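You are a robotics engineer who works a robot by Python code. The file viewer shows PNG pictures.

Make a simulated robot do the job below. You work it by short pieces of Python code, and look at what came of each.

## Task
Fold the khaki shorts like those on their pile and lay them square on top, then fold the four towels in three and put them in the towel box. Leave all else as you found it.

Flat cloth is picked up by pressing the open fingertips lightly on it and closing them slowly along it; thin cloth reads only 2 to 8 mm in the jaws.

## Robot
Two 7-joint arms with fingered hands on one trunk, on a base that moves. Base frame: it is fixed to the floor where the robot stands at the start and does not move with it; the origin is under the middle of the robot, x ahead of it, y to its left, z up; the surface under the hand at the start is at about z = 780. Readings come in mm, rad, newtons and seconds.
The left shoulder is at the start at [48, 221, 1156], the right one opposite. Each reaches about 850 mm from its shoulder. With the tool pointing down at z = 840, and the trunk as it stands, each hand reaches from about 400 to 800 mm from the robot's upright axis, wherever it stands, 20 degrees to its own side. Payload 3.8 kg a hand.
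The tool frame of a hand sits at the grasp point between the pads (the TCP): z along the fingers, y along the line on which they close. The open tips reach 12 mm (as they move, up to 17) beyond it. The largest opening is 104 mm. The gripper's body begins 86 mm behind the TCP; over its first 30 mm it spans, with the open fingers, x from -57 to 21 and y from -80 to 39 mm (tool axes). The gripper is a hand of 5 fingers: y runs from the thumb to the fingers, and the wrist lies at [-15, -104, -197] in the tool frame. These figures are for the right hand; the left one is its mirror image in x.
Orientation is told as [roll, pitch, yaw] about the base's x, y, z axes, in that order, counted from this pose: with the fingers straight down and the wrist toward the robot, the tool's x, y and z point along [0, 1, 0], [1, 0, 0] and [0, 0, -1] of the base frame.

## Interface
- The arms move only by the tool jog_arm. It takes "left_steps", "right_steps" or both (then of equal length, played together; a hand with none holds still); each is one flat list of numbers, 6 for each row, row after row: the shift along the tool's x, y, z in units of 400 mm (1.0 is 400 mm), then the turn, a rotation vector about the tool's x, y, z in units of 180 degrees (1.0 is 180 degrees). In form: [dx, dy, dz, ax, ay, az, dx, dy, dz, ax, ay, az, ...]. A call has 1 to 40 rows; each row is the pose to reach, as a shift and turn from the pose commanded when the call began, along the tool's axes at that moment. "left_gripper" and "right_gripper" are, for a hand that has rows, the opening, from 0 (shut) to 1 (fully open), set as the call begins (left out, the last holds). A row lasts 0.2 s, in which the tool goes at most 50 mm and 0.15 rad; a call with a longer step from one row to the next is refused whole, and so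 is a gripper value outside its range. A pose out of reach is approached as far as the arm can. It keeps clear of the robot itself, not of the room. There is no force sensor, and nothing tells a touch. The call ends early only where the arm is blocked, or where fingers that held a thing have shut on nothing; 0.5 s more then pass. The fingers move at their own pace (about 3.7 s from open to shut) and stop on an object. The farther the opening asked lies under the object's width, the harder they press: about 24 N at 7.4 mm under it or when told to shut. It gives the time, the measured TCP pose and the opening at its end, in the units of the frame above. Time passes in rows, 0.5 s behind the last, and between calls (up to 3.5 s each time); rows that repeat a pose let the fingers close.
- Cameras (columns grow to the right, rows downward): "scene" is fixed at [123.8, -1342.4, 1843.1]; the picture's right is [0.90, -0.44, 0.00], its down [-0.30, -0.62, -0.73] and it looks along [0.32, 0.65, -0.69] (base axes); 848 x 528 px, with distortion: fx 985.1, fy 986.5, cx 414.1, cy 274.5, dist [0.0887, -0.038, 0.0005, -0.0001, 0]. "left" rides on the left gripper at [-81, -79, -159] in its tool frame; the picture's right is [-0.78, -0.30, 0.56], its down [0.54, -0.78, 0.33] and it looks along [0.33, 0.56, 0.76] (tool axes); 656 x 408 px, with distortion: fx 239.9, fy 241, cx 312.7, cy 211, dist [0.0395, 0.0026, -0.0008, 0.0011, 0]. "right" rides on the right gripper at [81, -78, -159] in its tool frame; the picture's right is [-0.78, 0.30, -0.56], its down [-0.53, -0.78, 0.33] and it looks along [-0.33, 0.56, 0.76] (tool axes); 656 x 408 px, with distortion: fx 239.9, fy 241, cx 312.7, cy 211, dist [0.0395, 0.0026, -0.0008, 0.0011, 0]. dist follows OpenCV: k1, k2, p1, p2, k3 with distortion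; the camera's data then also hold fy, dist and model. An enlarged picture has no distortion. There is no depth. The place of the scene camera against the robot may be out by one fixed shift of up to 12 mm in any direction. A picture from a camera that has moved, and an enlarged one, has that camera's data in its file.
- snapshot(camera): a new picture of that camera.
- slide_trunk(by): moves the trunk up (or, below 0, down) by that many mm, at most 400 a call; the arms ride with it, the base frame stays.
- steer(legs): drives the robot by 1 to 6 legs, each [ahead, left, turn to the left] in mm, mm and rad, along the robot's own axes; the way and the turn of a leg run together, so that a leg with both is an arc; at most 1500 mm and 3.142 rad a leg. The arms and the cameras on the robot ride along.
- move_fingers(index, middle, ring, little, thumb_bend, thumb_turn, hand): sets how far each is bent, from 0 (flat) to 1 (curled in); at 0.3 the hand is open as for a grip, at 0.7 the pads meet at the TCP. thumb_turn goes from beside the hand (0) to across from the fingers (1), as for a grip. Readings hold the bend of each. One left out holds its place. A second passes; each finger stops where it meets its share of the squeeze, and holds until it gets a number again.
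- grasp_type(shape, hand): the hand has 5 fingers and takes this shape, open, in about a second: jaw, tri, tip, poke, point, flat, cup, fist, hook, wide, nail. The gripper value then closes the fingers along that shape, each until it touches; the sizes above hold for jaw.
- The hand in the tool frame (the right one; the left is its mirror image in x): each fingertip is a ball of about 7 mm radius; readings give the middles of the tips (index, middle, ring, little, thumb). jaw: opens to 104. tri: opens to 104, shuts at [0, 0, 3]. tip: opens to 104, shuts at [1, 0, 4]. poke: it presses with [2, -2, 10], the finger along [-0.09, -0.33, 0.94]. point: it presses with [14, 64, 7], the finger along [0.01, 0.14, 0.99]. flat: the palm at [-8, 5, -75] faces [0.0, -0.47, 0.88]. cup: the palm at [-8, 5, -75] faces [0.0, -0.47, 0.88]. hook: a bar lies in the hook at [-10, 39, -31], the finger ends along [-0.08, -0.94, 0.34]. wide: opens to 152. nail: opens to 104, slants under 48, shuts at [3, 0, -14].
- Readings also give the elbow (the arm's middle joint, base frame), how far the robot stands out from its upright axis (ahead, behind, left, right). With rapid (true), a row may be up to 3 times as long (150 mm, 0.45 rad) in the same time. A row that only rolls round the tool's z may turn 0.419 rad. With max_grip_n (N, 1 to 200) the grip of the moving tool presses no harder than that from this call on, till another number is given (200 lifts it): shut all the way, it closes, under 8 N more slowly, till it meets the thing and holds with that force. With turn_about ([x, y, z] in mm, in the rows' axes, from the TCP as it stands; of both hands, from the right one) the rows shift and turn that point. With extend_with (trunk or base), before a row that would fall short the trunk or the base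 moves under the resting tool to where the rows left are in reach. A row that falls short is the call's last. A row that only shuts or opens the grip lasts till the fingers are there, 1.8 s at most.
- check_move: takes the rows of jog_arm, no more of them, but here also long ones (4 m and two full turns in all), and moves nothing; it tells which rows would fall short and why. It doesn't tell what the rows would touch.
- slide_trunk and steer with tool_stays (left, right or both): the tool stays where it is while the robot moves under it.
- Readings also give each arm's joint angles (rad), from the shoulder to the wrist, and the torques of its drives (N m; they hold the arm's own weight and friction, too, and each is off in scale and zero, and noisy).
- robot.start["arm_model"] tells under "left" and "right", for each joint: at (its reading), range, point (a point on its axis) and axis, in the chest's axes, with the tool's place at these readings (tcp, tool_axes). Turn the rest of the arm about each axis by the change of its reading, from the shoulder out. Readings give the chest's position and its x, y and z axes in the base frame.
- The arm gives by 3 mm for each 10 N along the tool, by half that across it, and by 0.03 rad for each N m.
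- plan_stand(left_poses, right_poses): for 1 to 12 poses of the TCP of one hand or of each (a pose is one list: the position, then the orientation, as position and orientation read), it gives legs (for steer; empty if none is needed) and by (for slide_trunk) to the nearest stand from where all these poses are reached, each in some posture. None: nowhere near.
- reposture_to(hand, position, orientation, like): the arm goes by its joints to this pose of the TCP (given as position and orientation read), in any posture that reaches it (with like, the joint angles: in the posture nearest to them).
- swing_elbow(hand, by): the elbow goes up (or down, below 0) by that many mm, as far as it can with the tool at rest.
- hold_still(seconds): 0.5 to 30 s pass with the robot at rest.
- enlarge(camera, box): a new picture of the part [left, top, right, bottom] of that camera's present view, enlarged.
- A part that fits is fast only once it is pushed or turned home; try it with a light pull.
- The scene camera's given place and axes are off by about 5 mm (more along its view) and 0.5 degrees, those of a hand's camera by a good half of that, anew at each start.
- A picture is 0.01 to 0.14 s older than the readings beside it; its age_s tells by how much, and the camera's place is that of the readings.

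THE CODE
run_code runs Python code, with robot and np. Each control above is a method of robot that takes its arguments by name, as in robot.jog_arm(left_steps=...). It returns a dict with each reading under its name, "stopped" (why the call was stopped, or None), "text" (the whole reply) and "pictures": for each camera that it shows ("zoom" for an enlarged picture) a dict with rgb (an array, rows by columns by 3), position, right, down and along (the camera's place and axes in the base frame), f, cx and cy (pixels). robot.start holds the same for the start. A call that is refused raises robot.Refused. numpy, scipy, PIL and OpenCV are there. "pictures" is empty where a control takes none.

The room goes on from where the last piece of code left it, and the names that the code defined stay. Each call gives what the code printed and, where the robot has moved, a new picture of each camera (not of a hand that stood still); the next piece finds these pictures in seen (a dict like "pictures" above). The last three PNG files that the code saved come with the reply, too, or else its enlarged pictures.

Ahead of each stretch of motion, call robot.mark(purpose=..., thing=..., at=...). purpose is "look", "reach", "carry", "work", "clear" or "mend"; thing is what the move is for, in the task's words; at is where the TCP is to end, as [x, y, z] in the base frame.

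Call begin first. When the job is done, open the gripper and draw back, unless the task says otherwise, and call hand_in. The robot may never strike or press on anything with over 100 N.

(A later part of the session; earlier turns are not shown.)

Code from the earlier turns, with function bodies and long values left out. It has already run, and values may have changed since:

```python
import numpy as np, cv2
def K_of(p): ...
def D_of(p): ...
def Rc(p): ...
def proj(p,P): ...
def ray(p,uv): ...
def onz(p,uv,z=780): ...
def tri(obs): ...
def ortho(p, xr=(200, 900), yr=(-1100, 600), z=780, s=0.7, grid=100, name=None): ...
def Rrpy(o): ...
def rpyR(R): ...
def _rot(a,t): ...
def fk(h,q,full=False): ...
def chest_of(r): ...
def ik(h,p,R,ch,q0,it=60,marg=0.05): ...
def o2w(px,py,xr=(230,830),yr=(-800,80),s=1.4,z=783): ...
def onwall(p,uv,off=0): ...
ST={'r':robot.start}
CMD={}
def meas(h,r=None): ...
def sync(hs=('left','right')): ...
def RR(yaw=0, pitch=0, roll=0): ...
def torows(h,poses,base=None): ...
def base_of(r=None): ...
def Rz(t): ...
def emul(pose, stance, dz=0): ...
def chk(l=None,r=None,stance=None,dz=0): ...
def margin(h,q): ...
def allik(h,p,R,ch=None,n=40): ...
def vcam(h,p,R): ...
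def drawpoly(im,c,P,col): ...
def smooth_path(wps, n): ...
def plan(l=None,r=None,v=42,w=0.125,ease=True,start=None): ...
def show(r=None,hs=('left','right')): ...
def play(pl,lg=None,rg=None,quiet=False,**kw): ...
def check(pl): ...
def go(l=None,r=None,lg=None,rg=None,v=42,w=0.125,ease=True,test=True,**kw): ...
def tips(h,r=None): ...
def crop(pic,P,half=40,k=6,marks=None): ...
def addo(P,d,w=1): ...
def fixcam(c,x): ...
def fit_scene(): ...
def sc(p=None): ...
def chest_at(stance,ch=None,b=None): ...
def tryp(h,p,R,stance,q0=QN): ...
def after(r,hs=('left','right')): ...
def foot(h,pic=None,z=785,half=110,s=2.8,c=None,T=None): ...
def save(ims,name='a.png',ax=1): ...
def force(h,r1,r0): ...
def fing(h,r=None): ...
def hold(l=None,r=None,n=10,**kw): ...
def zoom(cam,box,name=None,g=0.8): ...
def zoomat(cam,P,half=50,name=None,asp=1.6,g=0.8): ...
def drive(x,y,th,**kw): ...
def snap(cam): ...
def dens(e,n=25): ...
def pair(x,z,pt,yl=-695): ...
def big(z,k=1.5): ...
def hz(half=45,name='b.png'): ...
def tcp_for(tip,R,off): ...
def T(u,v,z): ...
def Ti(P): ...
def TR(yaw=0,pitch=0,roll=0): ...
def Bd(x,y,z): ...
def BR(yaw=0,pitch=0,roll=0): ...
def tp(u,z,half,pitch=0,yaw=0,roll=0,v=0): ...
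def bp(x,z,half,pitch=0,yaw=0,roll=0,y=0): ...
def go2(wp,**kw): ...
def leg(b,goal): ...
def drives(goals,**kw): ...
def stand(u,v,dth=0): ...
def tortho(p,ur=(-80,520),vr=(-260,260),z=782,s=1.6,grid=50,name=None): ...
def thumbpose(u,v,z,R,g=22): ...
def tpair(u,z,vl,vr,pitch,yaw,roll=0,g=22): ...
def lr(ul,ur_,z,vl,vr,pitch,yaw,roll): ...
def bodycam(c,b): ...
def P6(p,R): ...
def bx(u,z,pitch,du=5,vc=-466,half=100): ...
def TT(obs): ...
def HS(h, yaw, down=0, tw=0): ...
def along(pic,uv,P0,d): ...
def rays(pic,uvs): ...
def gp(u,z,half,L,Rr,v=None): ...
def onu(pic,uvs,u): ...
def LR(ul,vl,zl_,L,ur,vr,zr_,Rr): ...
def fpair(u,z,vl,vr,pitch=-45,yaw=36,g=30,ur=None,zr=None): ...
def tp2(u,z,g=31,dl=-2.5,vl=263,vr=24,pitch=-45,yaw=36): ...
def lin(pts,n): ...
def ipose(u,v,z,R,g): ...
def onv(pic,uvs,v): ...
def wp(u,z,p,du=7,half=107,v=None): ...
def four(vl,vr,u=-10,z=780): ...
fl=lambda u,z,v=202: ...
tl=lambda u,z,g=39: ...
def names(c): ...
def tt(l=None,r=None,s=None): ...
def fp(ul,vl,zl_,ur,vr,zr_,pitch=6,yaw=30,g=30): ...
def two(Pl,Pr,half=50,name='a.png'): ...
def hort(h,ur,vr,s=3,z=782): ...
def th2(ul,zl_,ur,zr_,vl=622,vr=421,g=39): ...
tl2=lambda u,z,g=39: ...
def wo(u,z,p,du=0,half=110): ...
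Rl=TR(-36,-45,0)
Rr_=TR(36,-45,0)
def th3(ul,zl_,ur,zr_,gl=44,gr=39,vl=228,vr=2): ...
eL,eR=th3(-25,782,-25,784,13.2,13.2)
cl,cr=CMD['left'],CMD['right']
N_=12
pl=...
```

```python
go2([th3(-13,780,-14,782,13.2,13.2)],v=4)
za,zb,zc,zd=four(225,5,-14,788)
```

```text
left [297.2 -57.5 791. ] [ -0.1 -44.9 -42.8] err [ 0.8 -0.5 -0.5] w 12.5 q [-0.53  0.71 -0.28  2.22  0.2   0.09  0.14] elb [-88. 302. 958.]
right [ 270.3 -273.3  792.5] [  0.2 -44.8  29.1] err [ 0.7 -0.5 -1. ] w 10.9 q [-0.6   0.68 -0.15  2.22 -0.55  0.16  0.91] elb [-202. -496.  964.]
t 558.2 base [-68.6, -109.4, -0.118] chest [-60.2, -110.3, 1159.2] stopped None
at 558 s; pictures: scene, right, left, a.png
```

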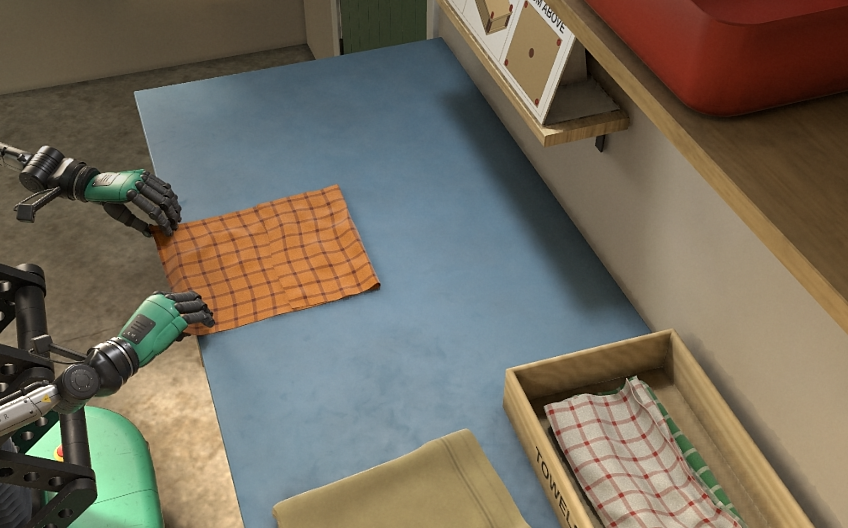

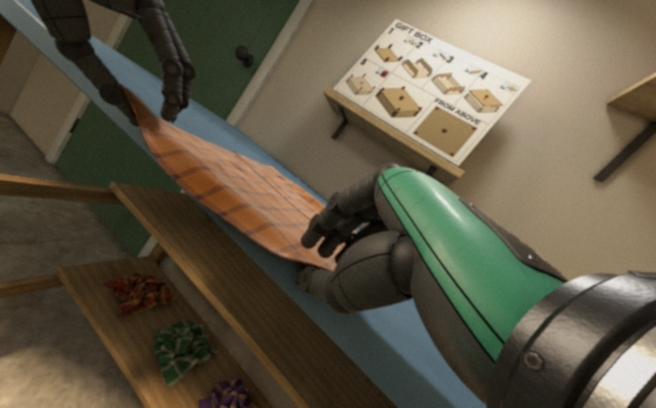

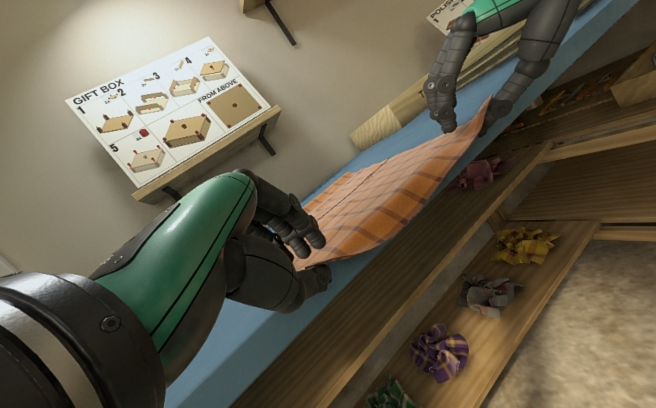

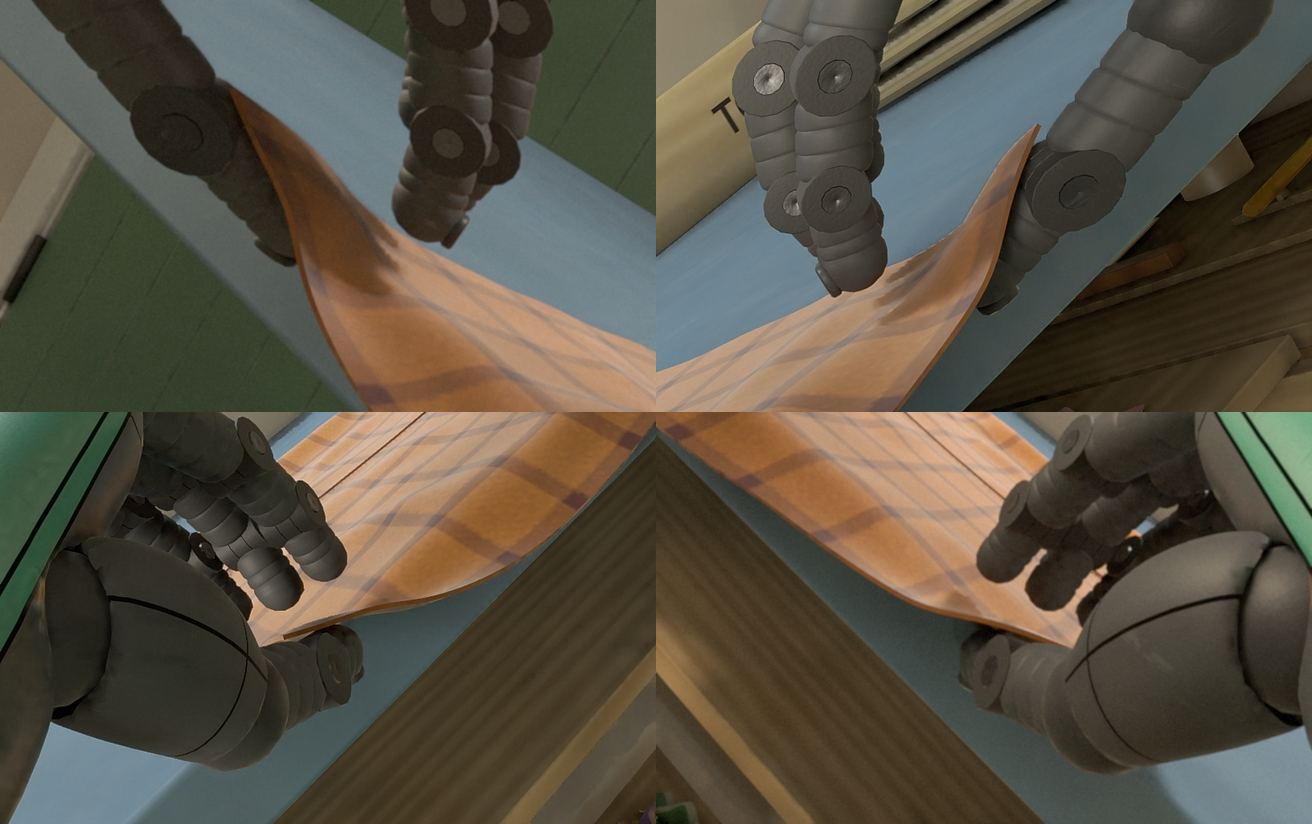

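```python
robot.mark(purpose='work',thing='orange towel',at=T(246,123,810).tolist())
eL,eR=th3(-12,785,-13,787,8,8)
hold(l=eL,r=eR,n=4,lg=0,rg=0)
print(Ti(CMD['left'][0]),Ti(CMD['right'][0]))
za,zb,zc,zd=four(225,5,-10,792)
S_=snap('scene');b=tortho(S_,(-80,360),(-60,340),782,2.0,50,'b.png')
```

```text
left [295.7 -54.9 792.6] [  0.  -45.  -42.8] err [ 1.  -0.3 -0.2] w 0.0 q [-0.54  0.72 -0.27  2.22  0.2   0.09  0.14] elb [-89. 304. 961.]
right [ 268.  -275.8  794.4] [  0.2 -44.9  29.1] err [ 0.6 -1.1 -0.4] w 0.0 q [-0.62  0.68 -0.13  2.22 -0.55  0.17  0.91] elb [-205. -497.  966.]
t 559.5 base [-68.6, -109.4, -0.118] chest [-60.4, -110.1, 1159.2] stopped None
[[ -9.13969299 225.92186531 792.77817459]] [[-10.13969299   4.07813469 794.77817459]]
at 560 s; pictures: scene, right, left, a.png, b.png
```

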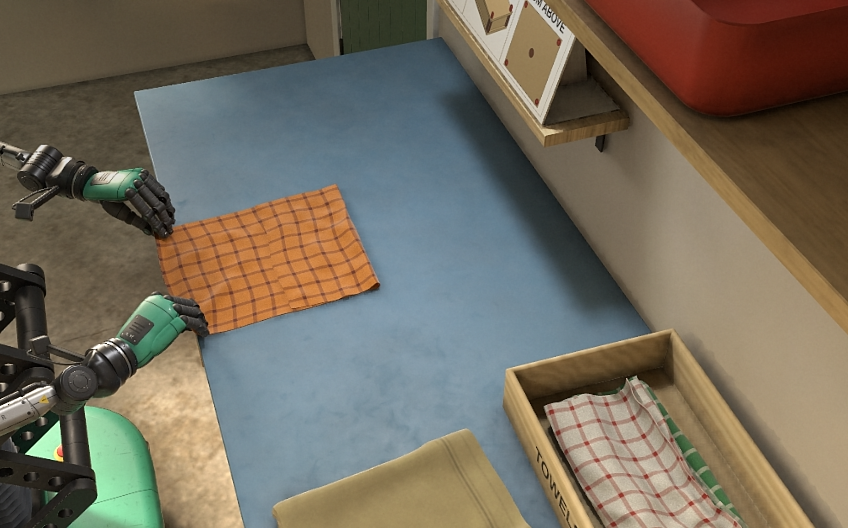

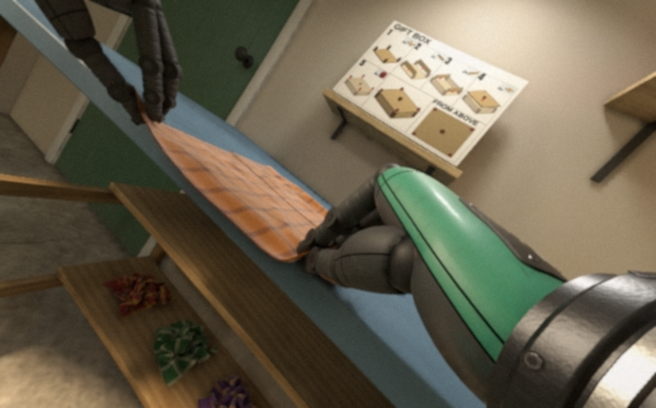

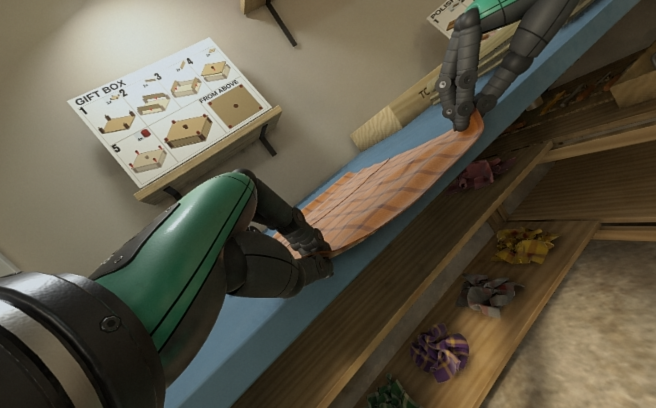

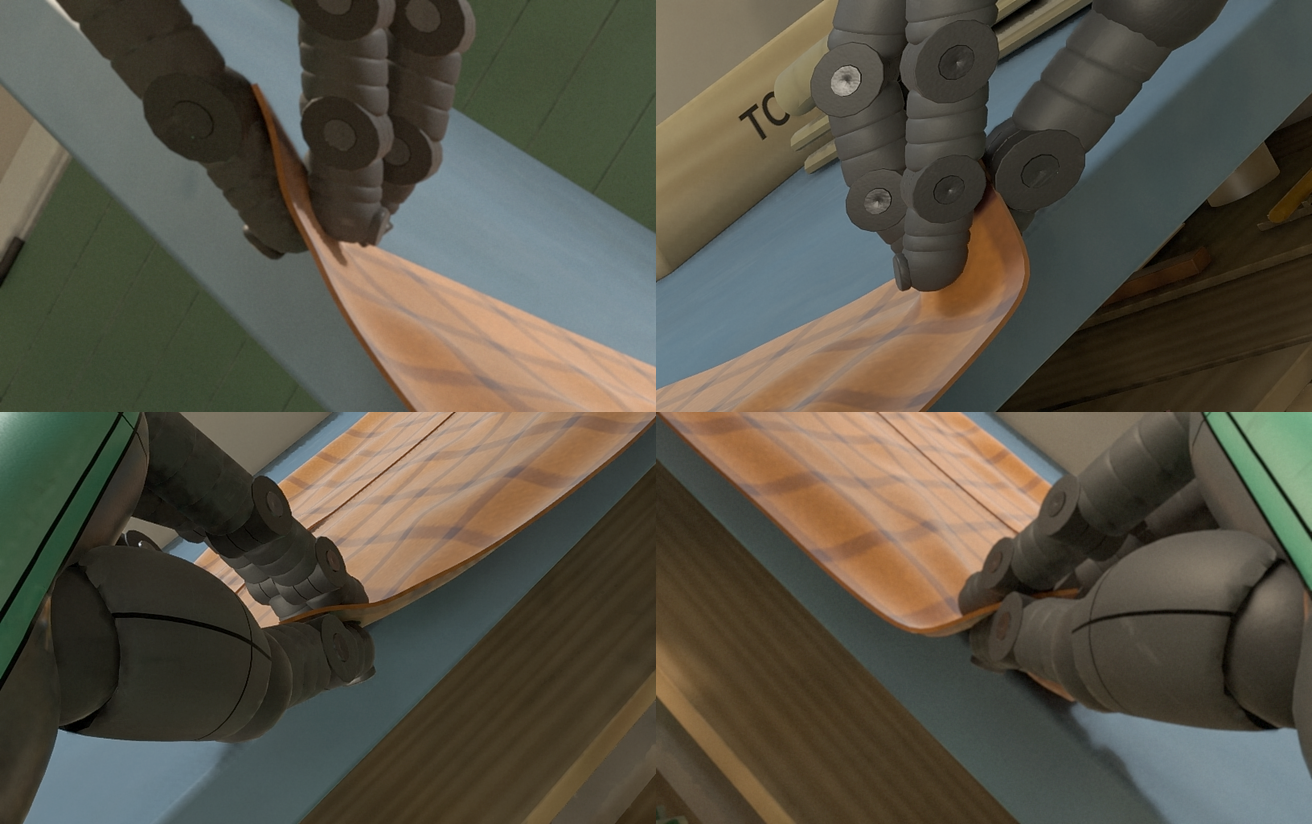

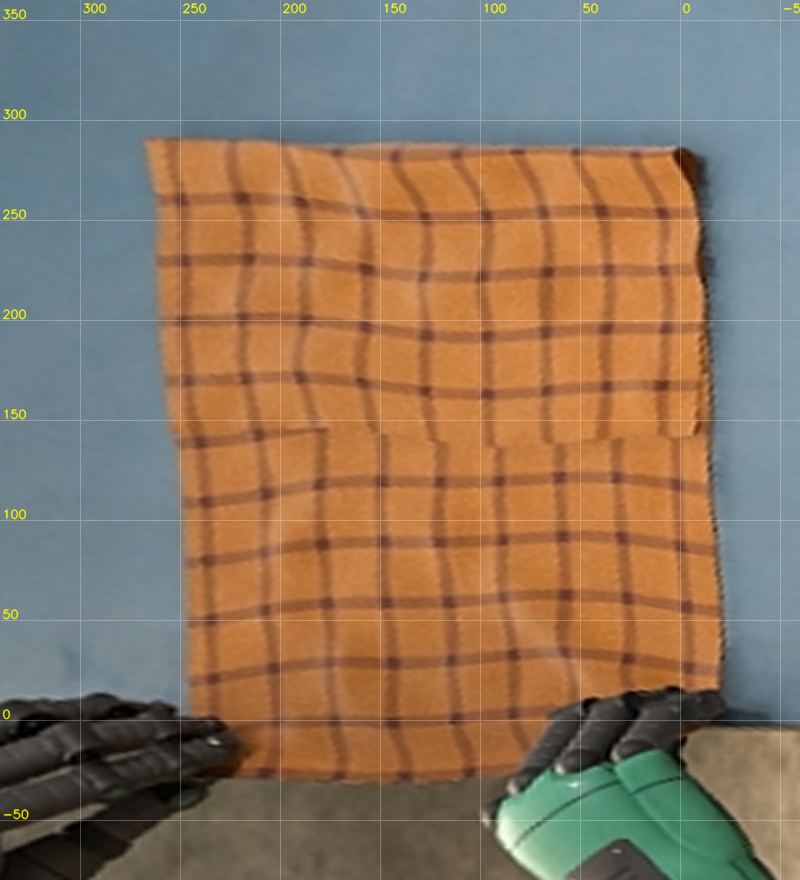

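```python
V=126
go2([tp(42,848,111,-34,28,8,116),tp(110,900,113,-14,16,14,119),lr(180,174,870,123+114,123-114,2,8,16),lr(226,218,831,V+114,V-114,12,4,16),lr(250,241,812,V+114,V-114,16,2,15)],v=28)
S_=snap('scene');b=tortho(S_,(60,380),(-60,340),784,2.0,50,'b.png')
seen['left']=snap('left');seen['right']=snap('right')
save([tortho(seen[h],(100,320),(-40,290),788,2.0,25) for h in ('left','right')],'a.png',1)
```

```text
left [554.4 -72.3 811.8] [-15.   16.5  -8.8] err [ 0.7 -1.  -0.2] w 0.0 q [ 0.89  0.28 -0.52  1.24  0.63 -1.4   0.48] elb [227. 143. 965.]
right [ 518.1 -296.7  811. ] [15.1 16.1 -4.4] err [ 0.4 -0.1 -1. ] w 0.0 q [ 1.03  0.49 -0.89  1.3   0.92 -1.24  0.64] elb [ 158. -478. 1003.]
t 562.9 base [-68.6, -109.4, -0.118] chest [-60.2, -110.2, 1159.4] stopped None
at 563 s; pictures: scene, right, left, b.png, a.png
```

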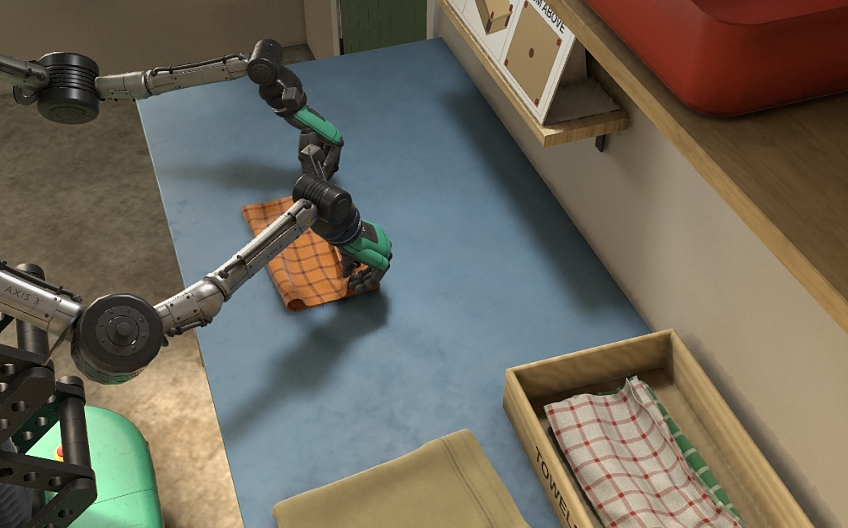

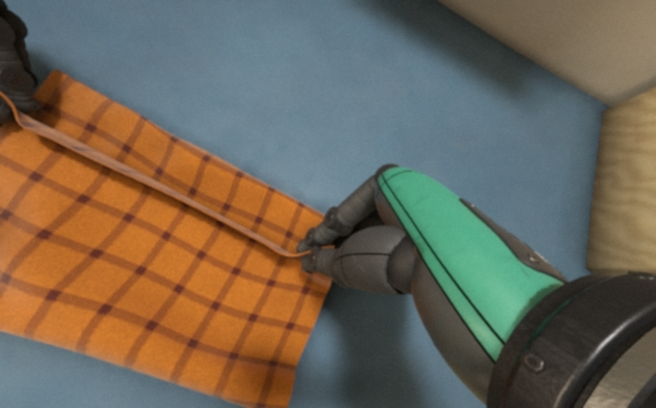

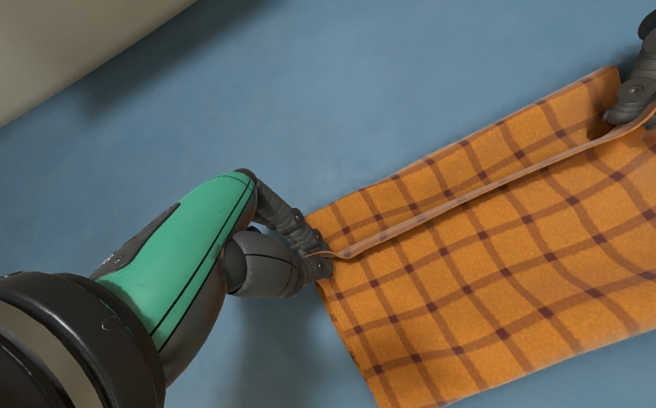

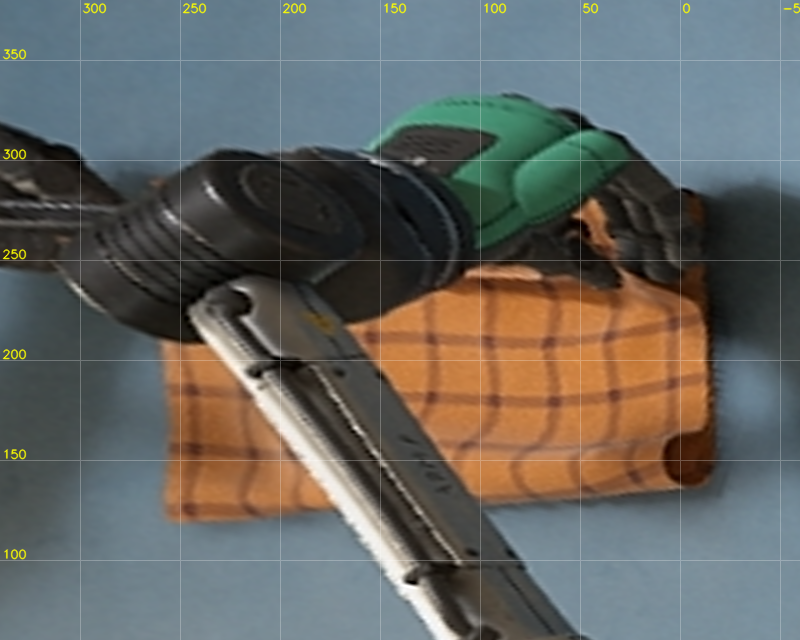

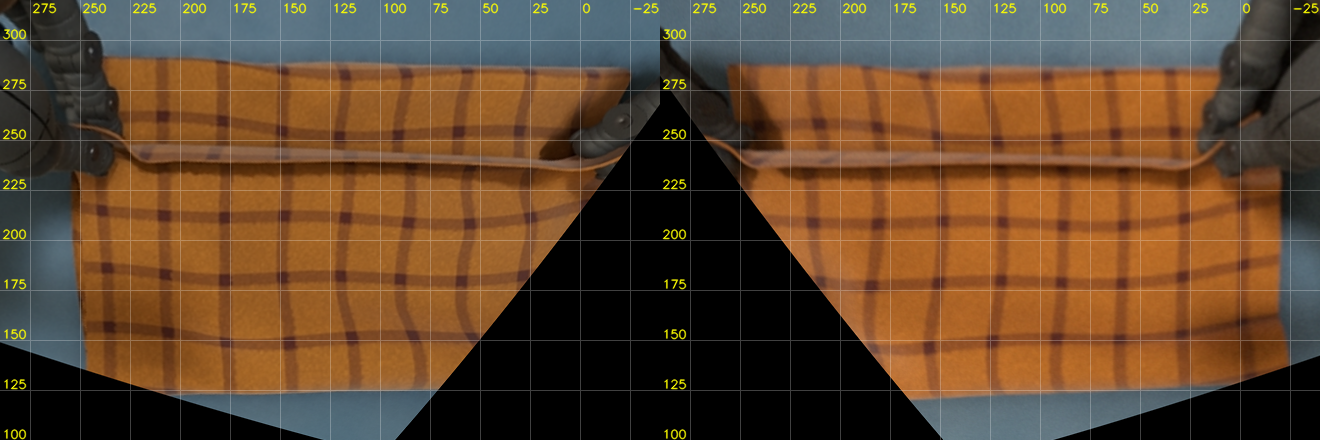

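```python
go2([lr(259,249,810,V+114,V-114,26,2,13)],v=8)
robot.mark(purpose='clear',thing='orange towel',at=T(266,V,838).tolist())
e_=lr(263,254,819,V+114,V-114,16,3,11)
hold(l=e_[0],r=e_[1],n=8,lg=0.45,rg=0.45)
go2([lr(267,266,838,V+100,V-100,0,5,5)],v=14)
S_=snap('scene');b=tortho(S_,(60,380),(-60,340),784,2.0,50,'b.png')
seen['left']=snap('left');seen['right']=snap('right')
save([tortho(seen[h],(100,320),(-40,290),788,2.0,25) for h in ('left','right')],'a.png',1)
```

```text
left [563.6 -73.7 808.7] [-13.3  26.1  -8.9] err [ 1.  -1.3 -1.3] w 0.0 q [ 1.07  0.18 -0.55  0.91  0.66 -1.47  0.4 ] elb [ 257.  110. 1002.]
right [ 526.8 -297.8  809.1] [13.4 26.1 -4.6] err [ 1.1 -0.2 -0.9] w 0.0 q [ 1.16  0.34 -0.91  0.99  0.99 -1.37  0.53] elb [ 192. -441. 1024.]
t 563.9 base [-68.6, -109.4, -0.118] chest [-59.9, -110.3, 1159.4] stopped None
left [567.2 -73.4 818.1] [-11.2  16.2  -9.8] err [ 0.6 -0.6 -0.9] w 46.8 q [ 0.96  0.25 -0.56  1.16  0.6  -1.4   0.44] elb [239. 133. 979.]
right [ 530.7 -299.3  818.3] [11.3 16.  -3.9] err [ 0.1 -1.1 -0.7] w 47.2 q [ 1.09  0.44 -0.92  1.23  0.9  -1.28  0.6 ] elb [ 172. -467. 1012.]
t 565.6 base [-68.6, -109.4, -0.118] chest [-60.1, -110.3, 1159.4] stopped None
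left [569.2 -88.  837.2] [ -5.1   0.2 -11.9] err [ 0.3 -0.8 -0.8] w 46.8 q [ 0.84  0.32 -0.62  1.45  0.42 -1.27  0.51] elb [216. 154. 956.]
right [ 544.6 -286.5  837.2] [ 5.3 -0.1 -1.7] err [ 0.4 -0.8 -0.8] w 47.2 q [ 1.06  0.52 -0.99  1.46  0.65 -1.13  0.73] elb [ 157. -484. 1007.]
t 566.7 base [-68.6, -109.4, -0.118] chest [-60.3, -110.3, 1159.5] stopped None
at 567 s; pictures: scene, right, left, b.png, a.png
```

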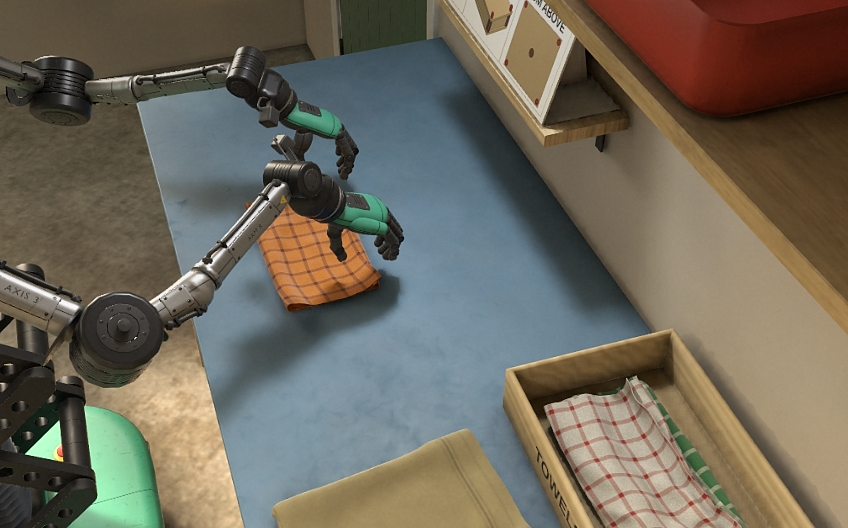

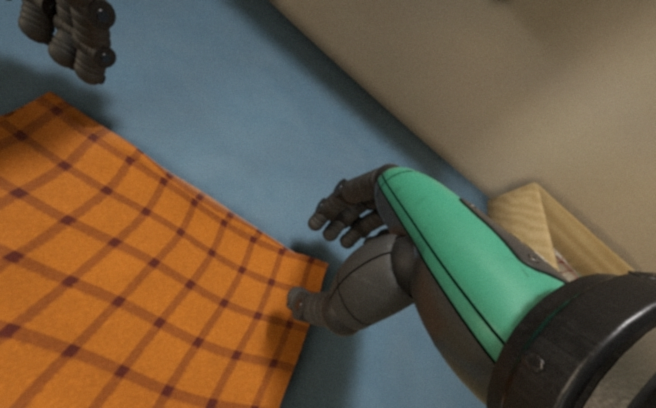

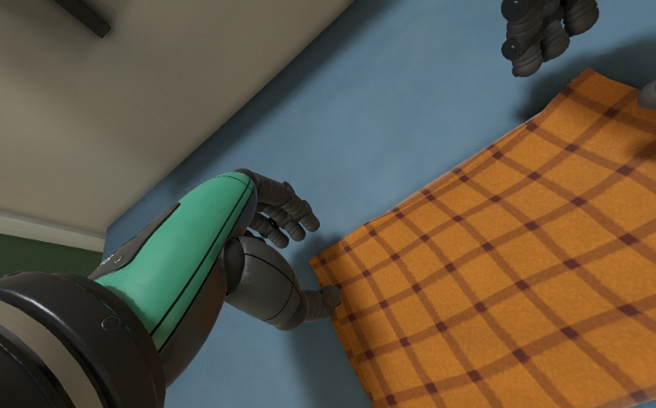

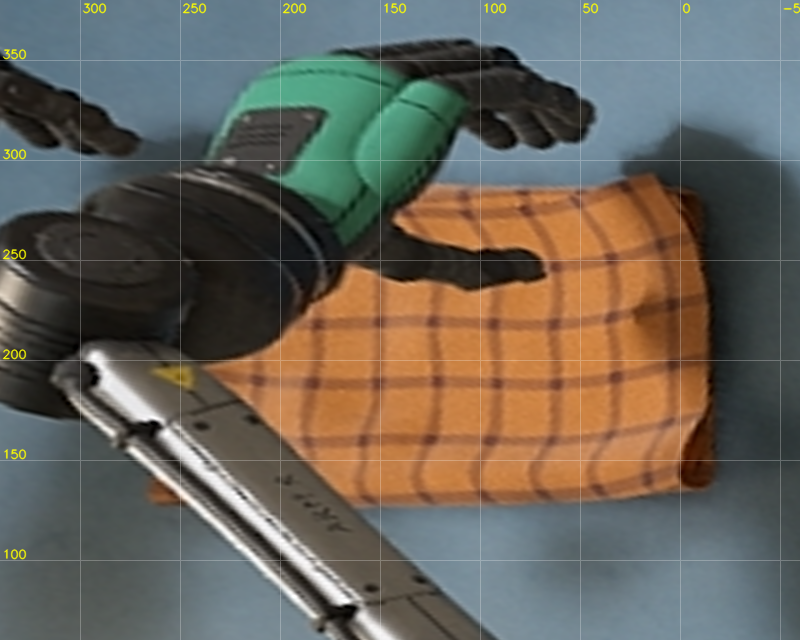

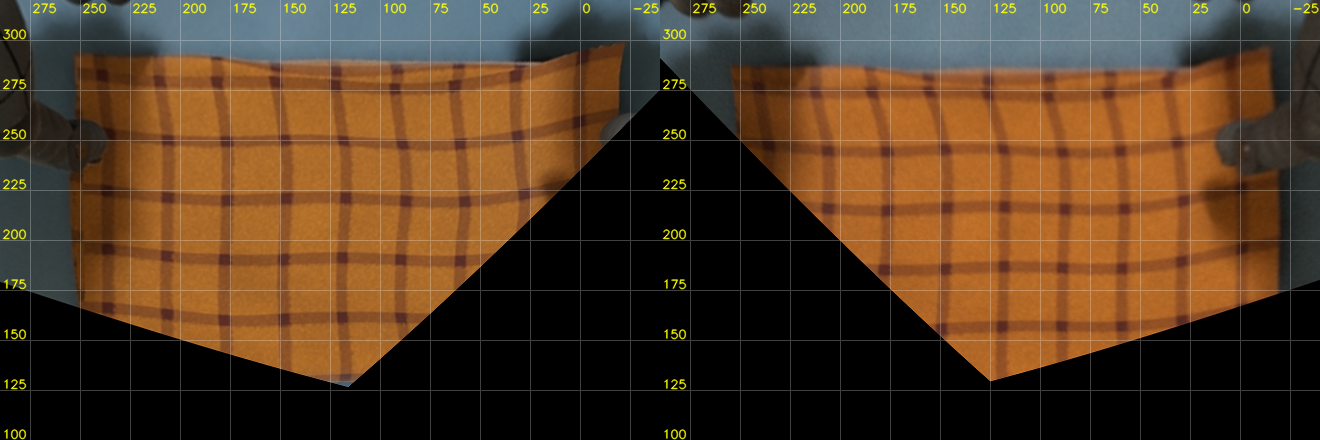

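```python
V=121
robot.mark(purpose='reach',thing='orange towel',at=T(270,V,793).tolist())
r0_=ST['r']
go2([LR(272,V+100,812,(-5,0,-5),271,V-100,812,(5,0,5)),LR(271,V+100,795,(-5,0,-5),270,V-100,792,(5,0,5))],v=12)
for h in ('left','right'): print(h,np.round(Ti(tips(h))[[0,1,2,4]],1),force(h,ST['r'],r0_))
_=four(221,21,275,790)
```

```text
left [572.3 -93.  796.3] [ -5.1   0.3 -11.7] err [ 0.  -0.4  1.3] w 46.8 q [ 0.81  0.29 -0.64  1.36  0.38 -1.17  0.51] elb [210. 146. 948.]
right [ 548.4 -291.7  792.5] [ 5.4  0.  -1.7] err [ 0.8 -0.6  0.5] w 47.6 q [ 1.01  0.49 -1.    1.36  0.62 -1.03  0.7 ] elb [ 152. -476.  994.]
t 568.1 base [-68.6, -109.4, -0.118] chest [-61.1, -110.1, 1159.7] stopped None
left [[301.6 211.8 792.7]
 [302.9 229.2 792. ]
 [304.  244.7 793.4]
 [240.6 222.6 793.4]] [-0.46306385  0.74106239  3.68489035]
right [[301.4  29.2 788.2]
 [301.7  13.  787.6]
 [304.9  -3.4 790.3]
 [238.4  18.8 789.5]] [ 1.28423121 -0.68054688  1.91168168]
at 568 s; pictures: scene, right, left, a.png
```

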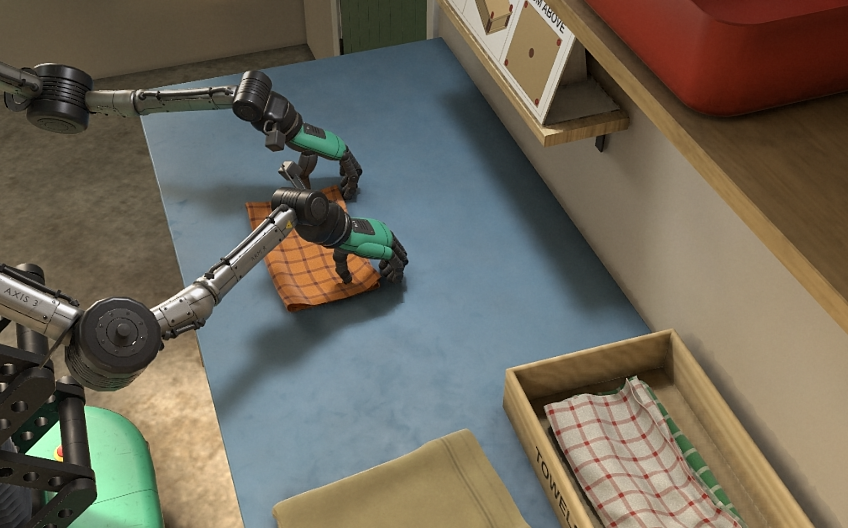

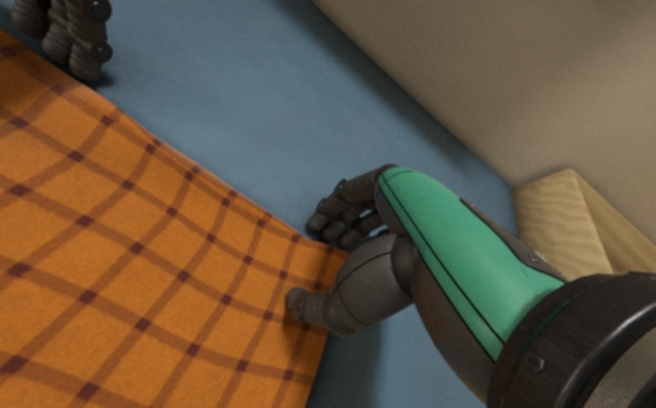

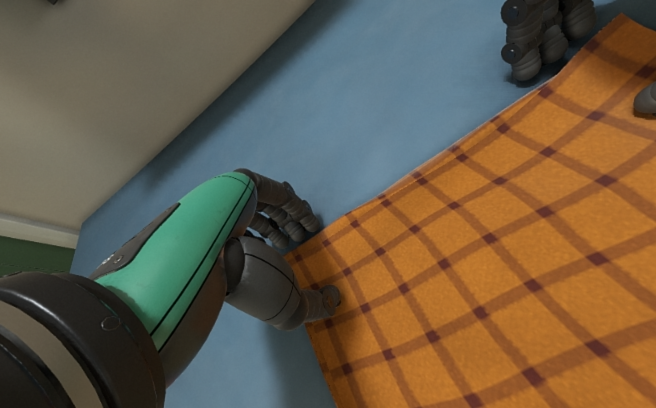

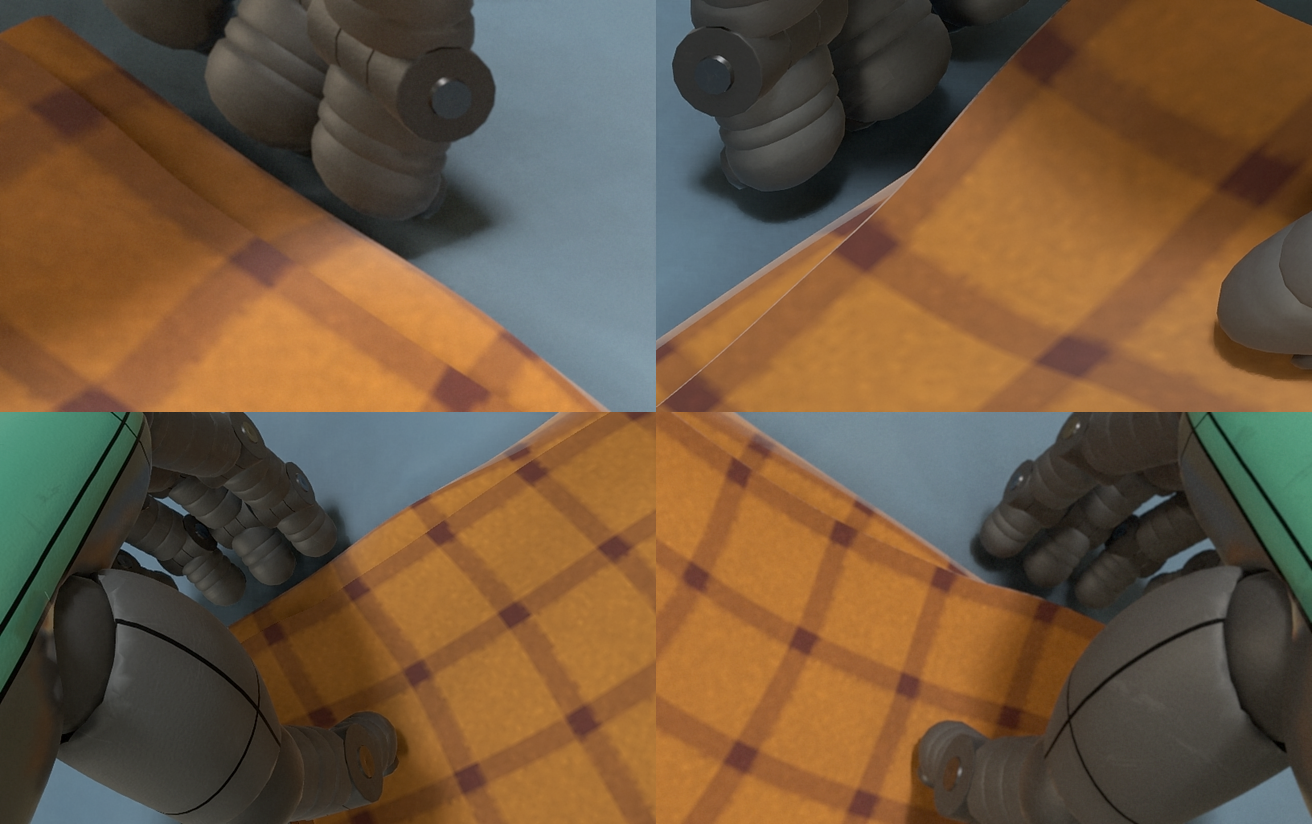

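```python
e_=LR(271,V+100,794.5,(-5,0,-5),270,V-100,790.8,(5,0,5))
hold(l=e_[0],r=e_[1],n=9,lg=0,rg=0)
_=four(221,21,270,795)
```

```text
left [572.2 -93.5 796.7] [ -5.1   0.1 -11.7] err [-0.1 -0.9  2.2] w 0.0 q [ 0.81  0.29 -0.64  1.36  0.38 -1.17  0.51] elb [210. 146. 948.]
right [ 548.2 -290.7  794.1] [ 5.1 -0.1 -1.5] err [0.6 0.4 3.3] w 0.0 q [ 1.01  0.49 -1.01  1.36  0.62 -1.03  0.7 ] elb [ 153. -476.  994.]
t 572.4 base [-68.6, -109.4, -0.118] chest [-61.6, -109.8, 1159.6] stopped None
at 572 s; pictures: scene, right, left, a.png
```

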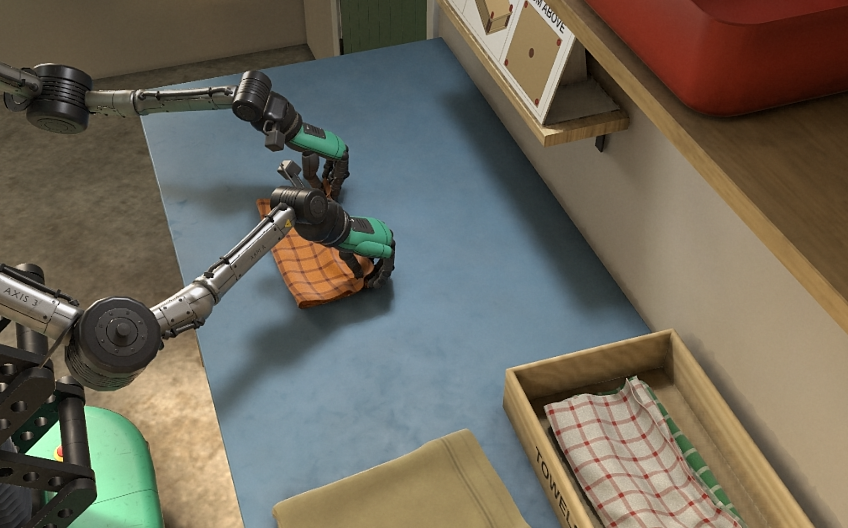

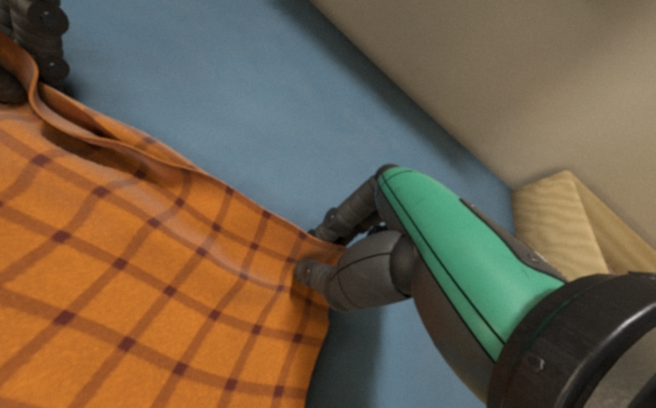

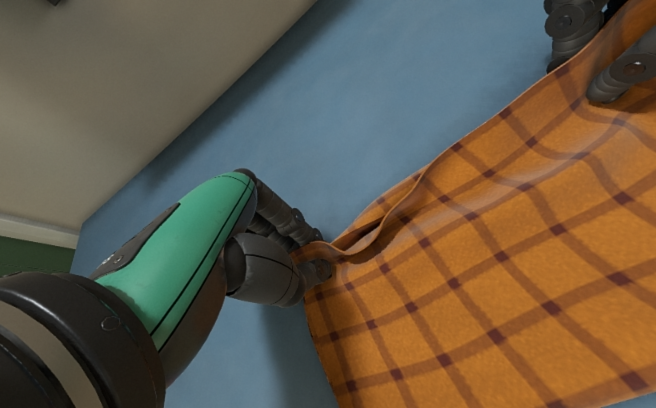

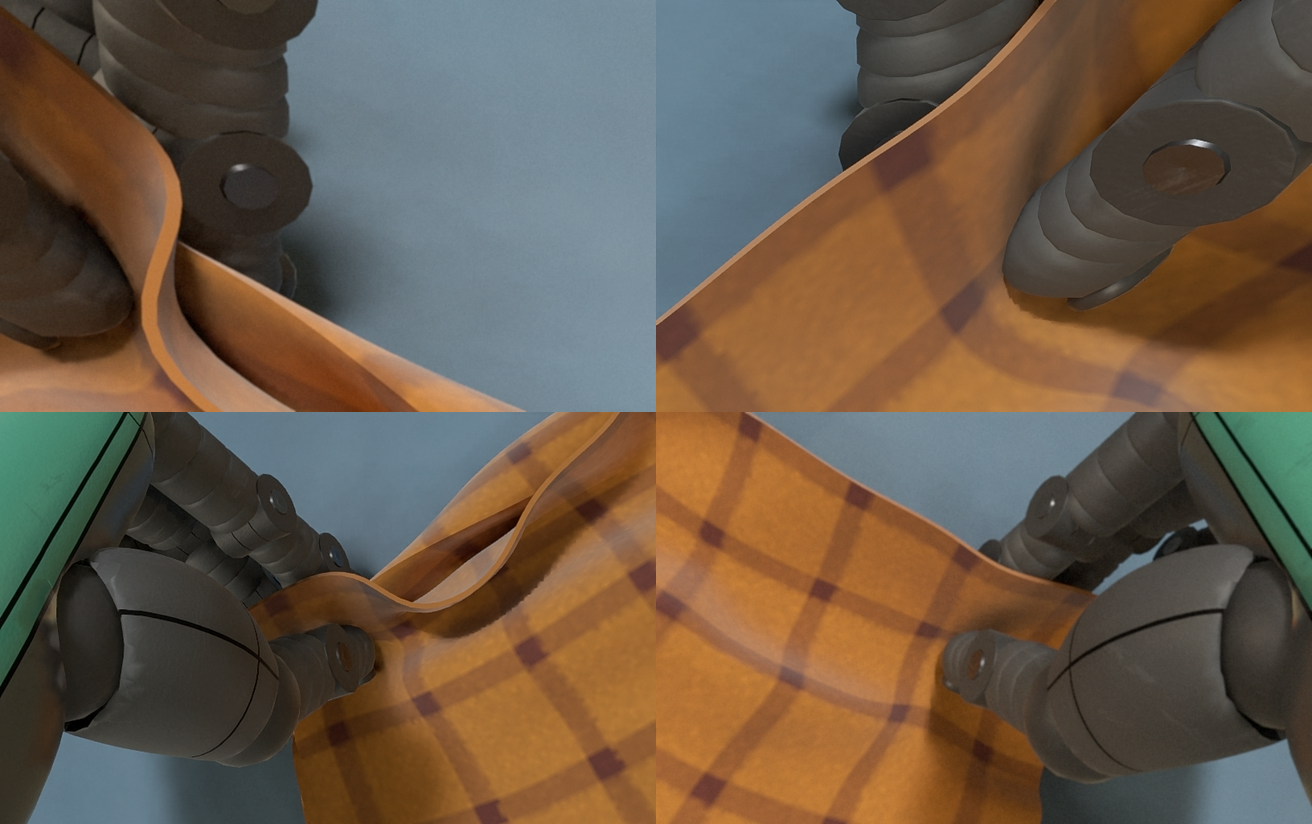

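```python
robot.mark(purpose='carry',thing='orange towel',at=T(540,-466,848).tolist())
go2([lr(236,235,880,V+100,V-100,-5,5,5),lr(177,172,1005,V+100,V-100,-12,5,5)],v=30)
a_=sc(zoom('scene',[170,60,470,320],'a.png'))
```

```text
left [ 480.   -82.2 1004.6] [ -5.  -12.1 -11.7] err [ 1.1 -0.7 -0.4] w 0.0 q [ 0.83  0.44 -0.53  2.09  0.39 -1.63  0.67] elb [210. 191. 963.]
right [ 450.6 -280.4 1003.7] [  5.2 -11.9  -2.1] err [ 0.3 -0.9 -1.3] w 0.0 q [ 1.09  0.78 -0.84  2.12  0.66 -1.44  0.95] elb [ 121. -546. 1042.]
t 574.6 base [-68.6, -109.4, -0.118] chest [-60.1, -110.3, 1159.5] stopped None
at 575 s; pictures: scene, right, left, a.png
```

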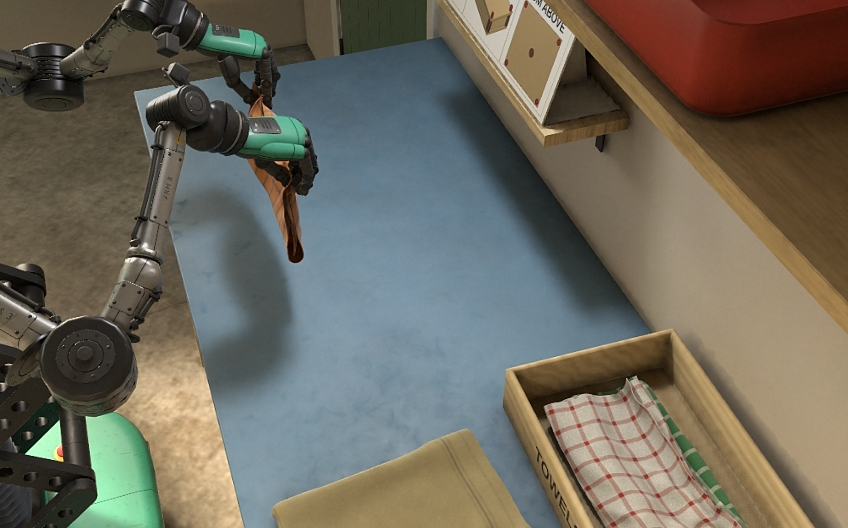

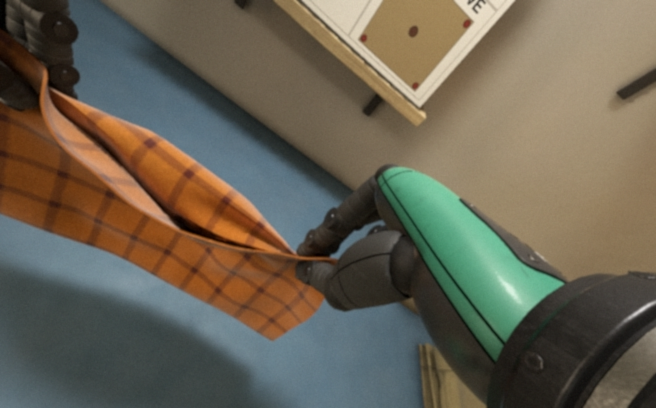

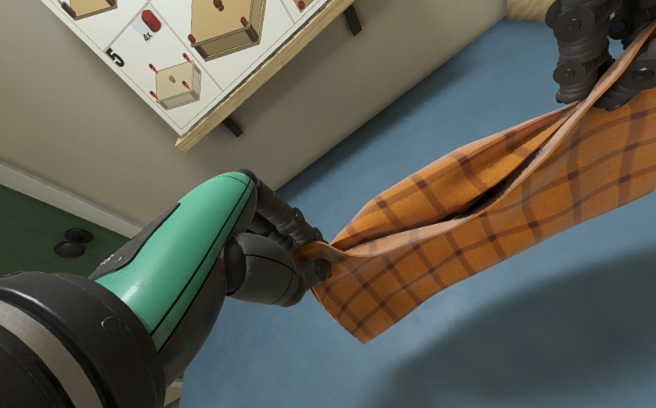

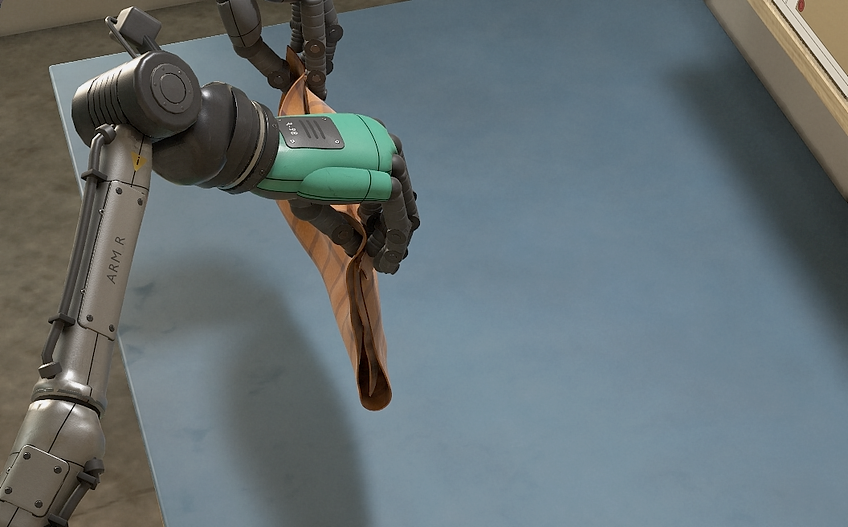

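```python
r0_=ST['r']
go2([lr(177,172,1005,V+104,V-104,-6,1,7)],v=5)
for h in ('left','right'): print(h,force(h,ST['r'],r0_).round(1))
seen['left']=snap('left');seen['right']=snap('right')
save([zoomat('left',T(175,V,990),110,g=0.8)['g'],zoomat('right',T(175,V,990),110,g=0.8)['g']],'a.png',1)
```

```text
left [ 480.2  -79.  1004.4] [-6.9 -5.8 -7.8] err [ 0.8 -1.5 -0.6] w 0.0 q [ 0.87  0.39 -0.51  2.02  0.44 -1.74  0.7 ] elb [221. 178. 969.]
right [ 450.6 -283.7 1004.2] [ 7.3 -6.1 -5.9] err [ 0.8 -0.2 -0.8] w 0.0 q [ 1.12  0.74 -0.82  2.05  0.74 -1.53  0.98] elb [ 132. -538. 1045.]
t 576.5 base [-68.6, -109.4, -0.118] chest [-60.3, -110.3, 1159.6] stopped None
left [ 0.2 -2.7 -0.8]
right [-0.4  2.9  0.3]
at 577 s; pictures: scene, right, left, a.png
```

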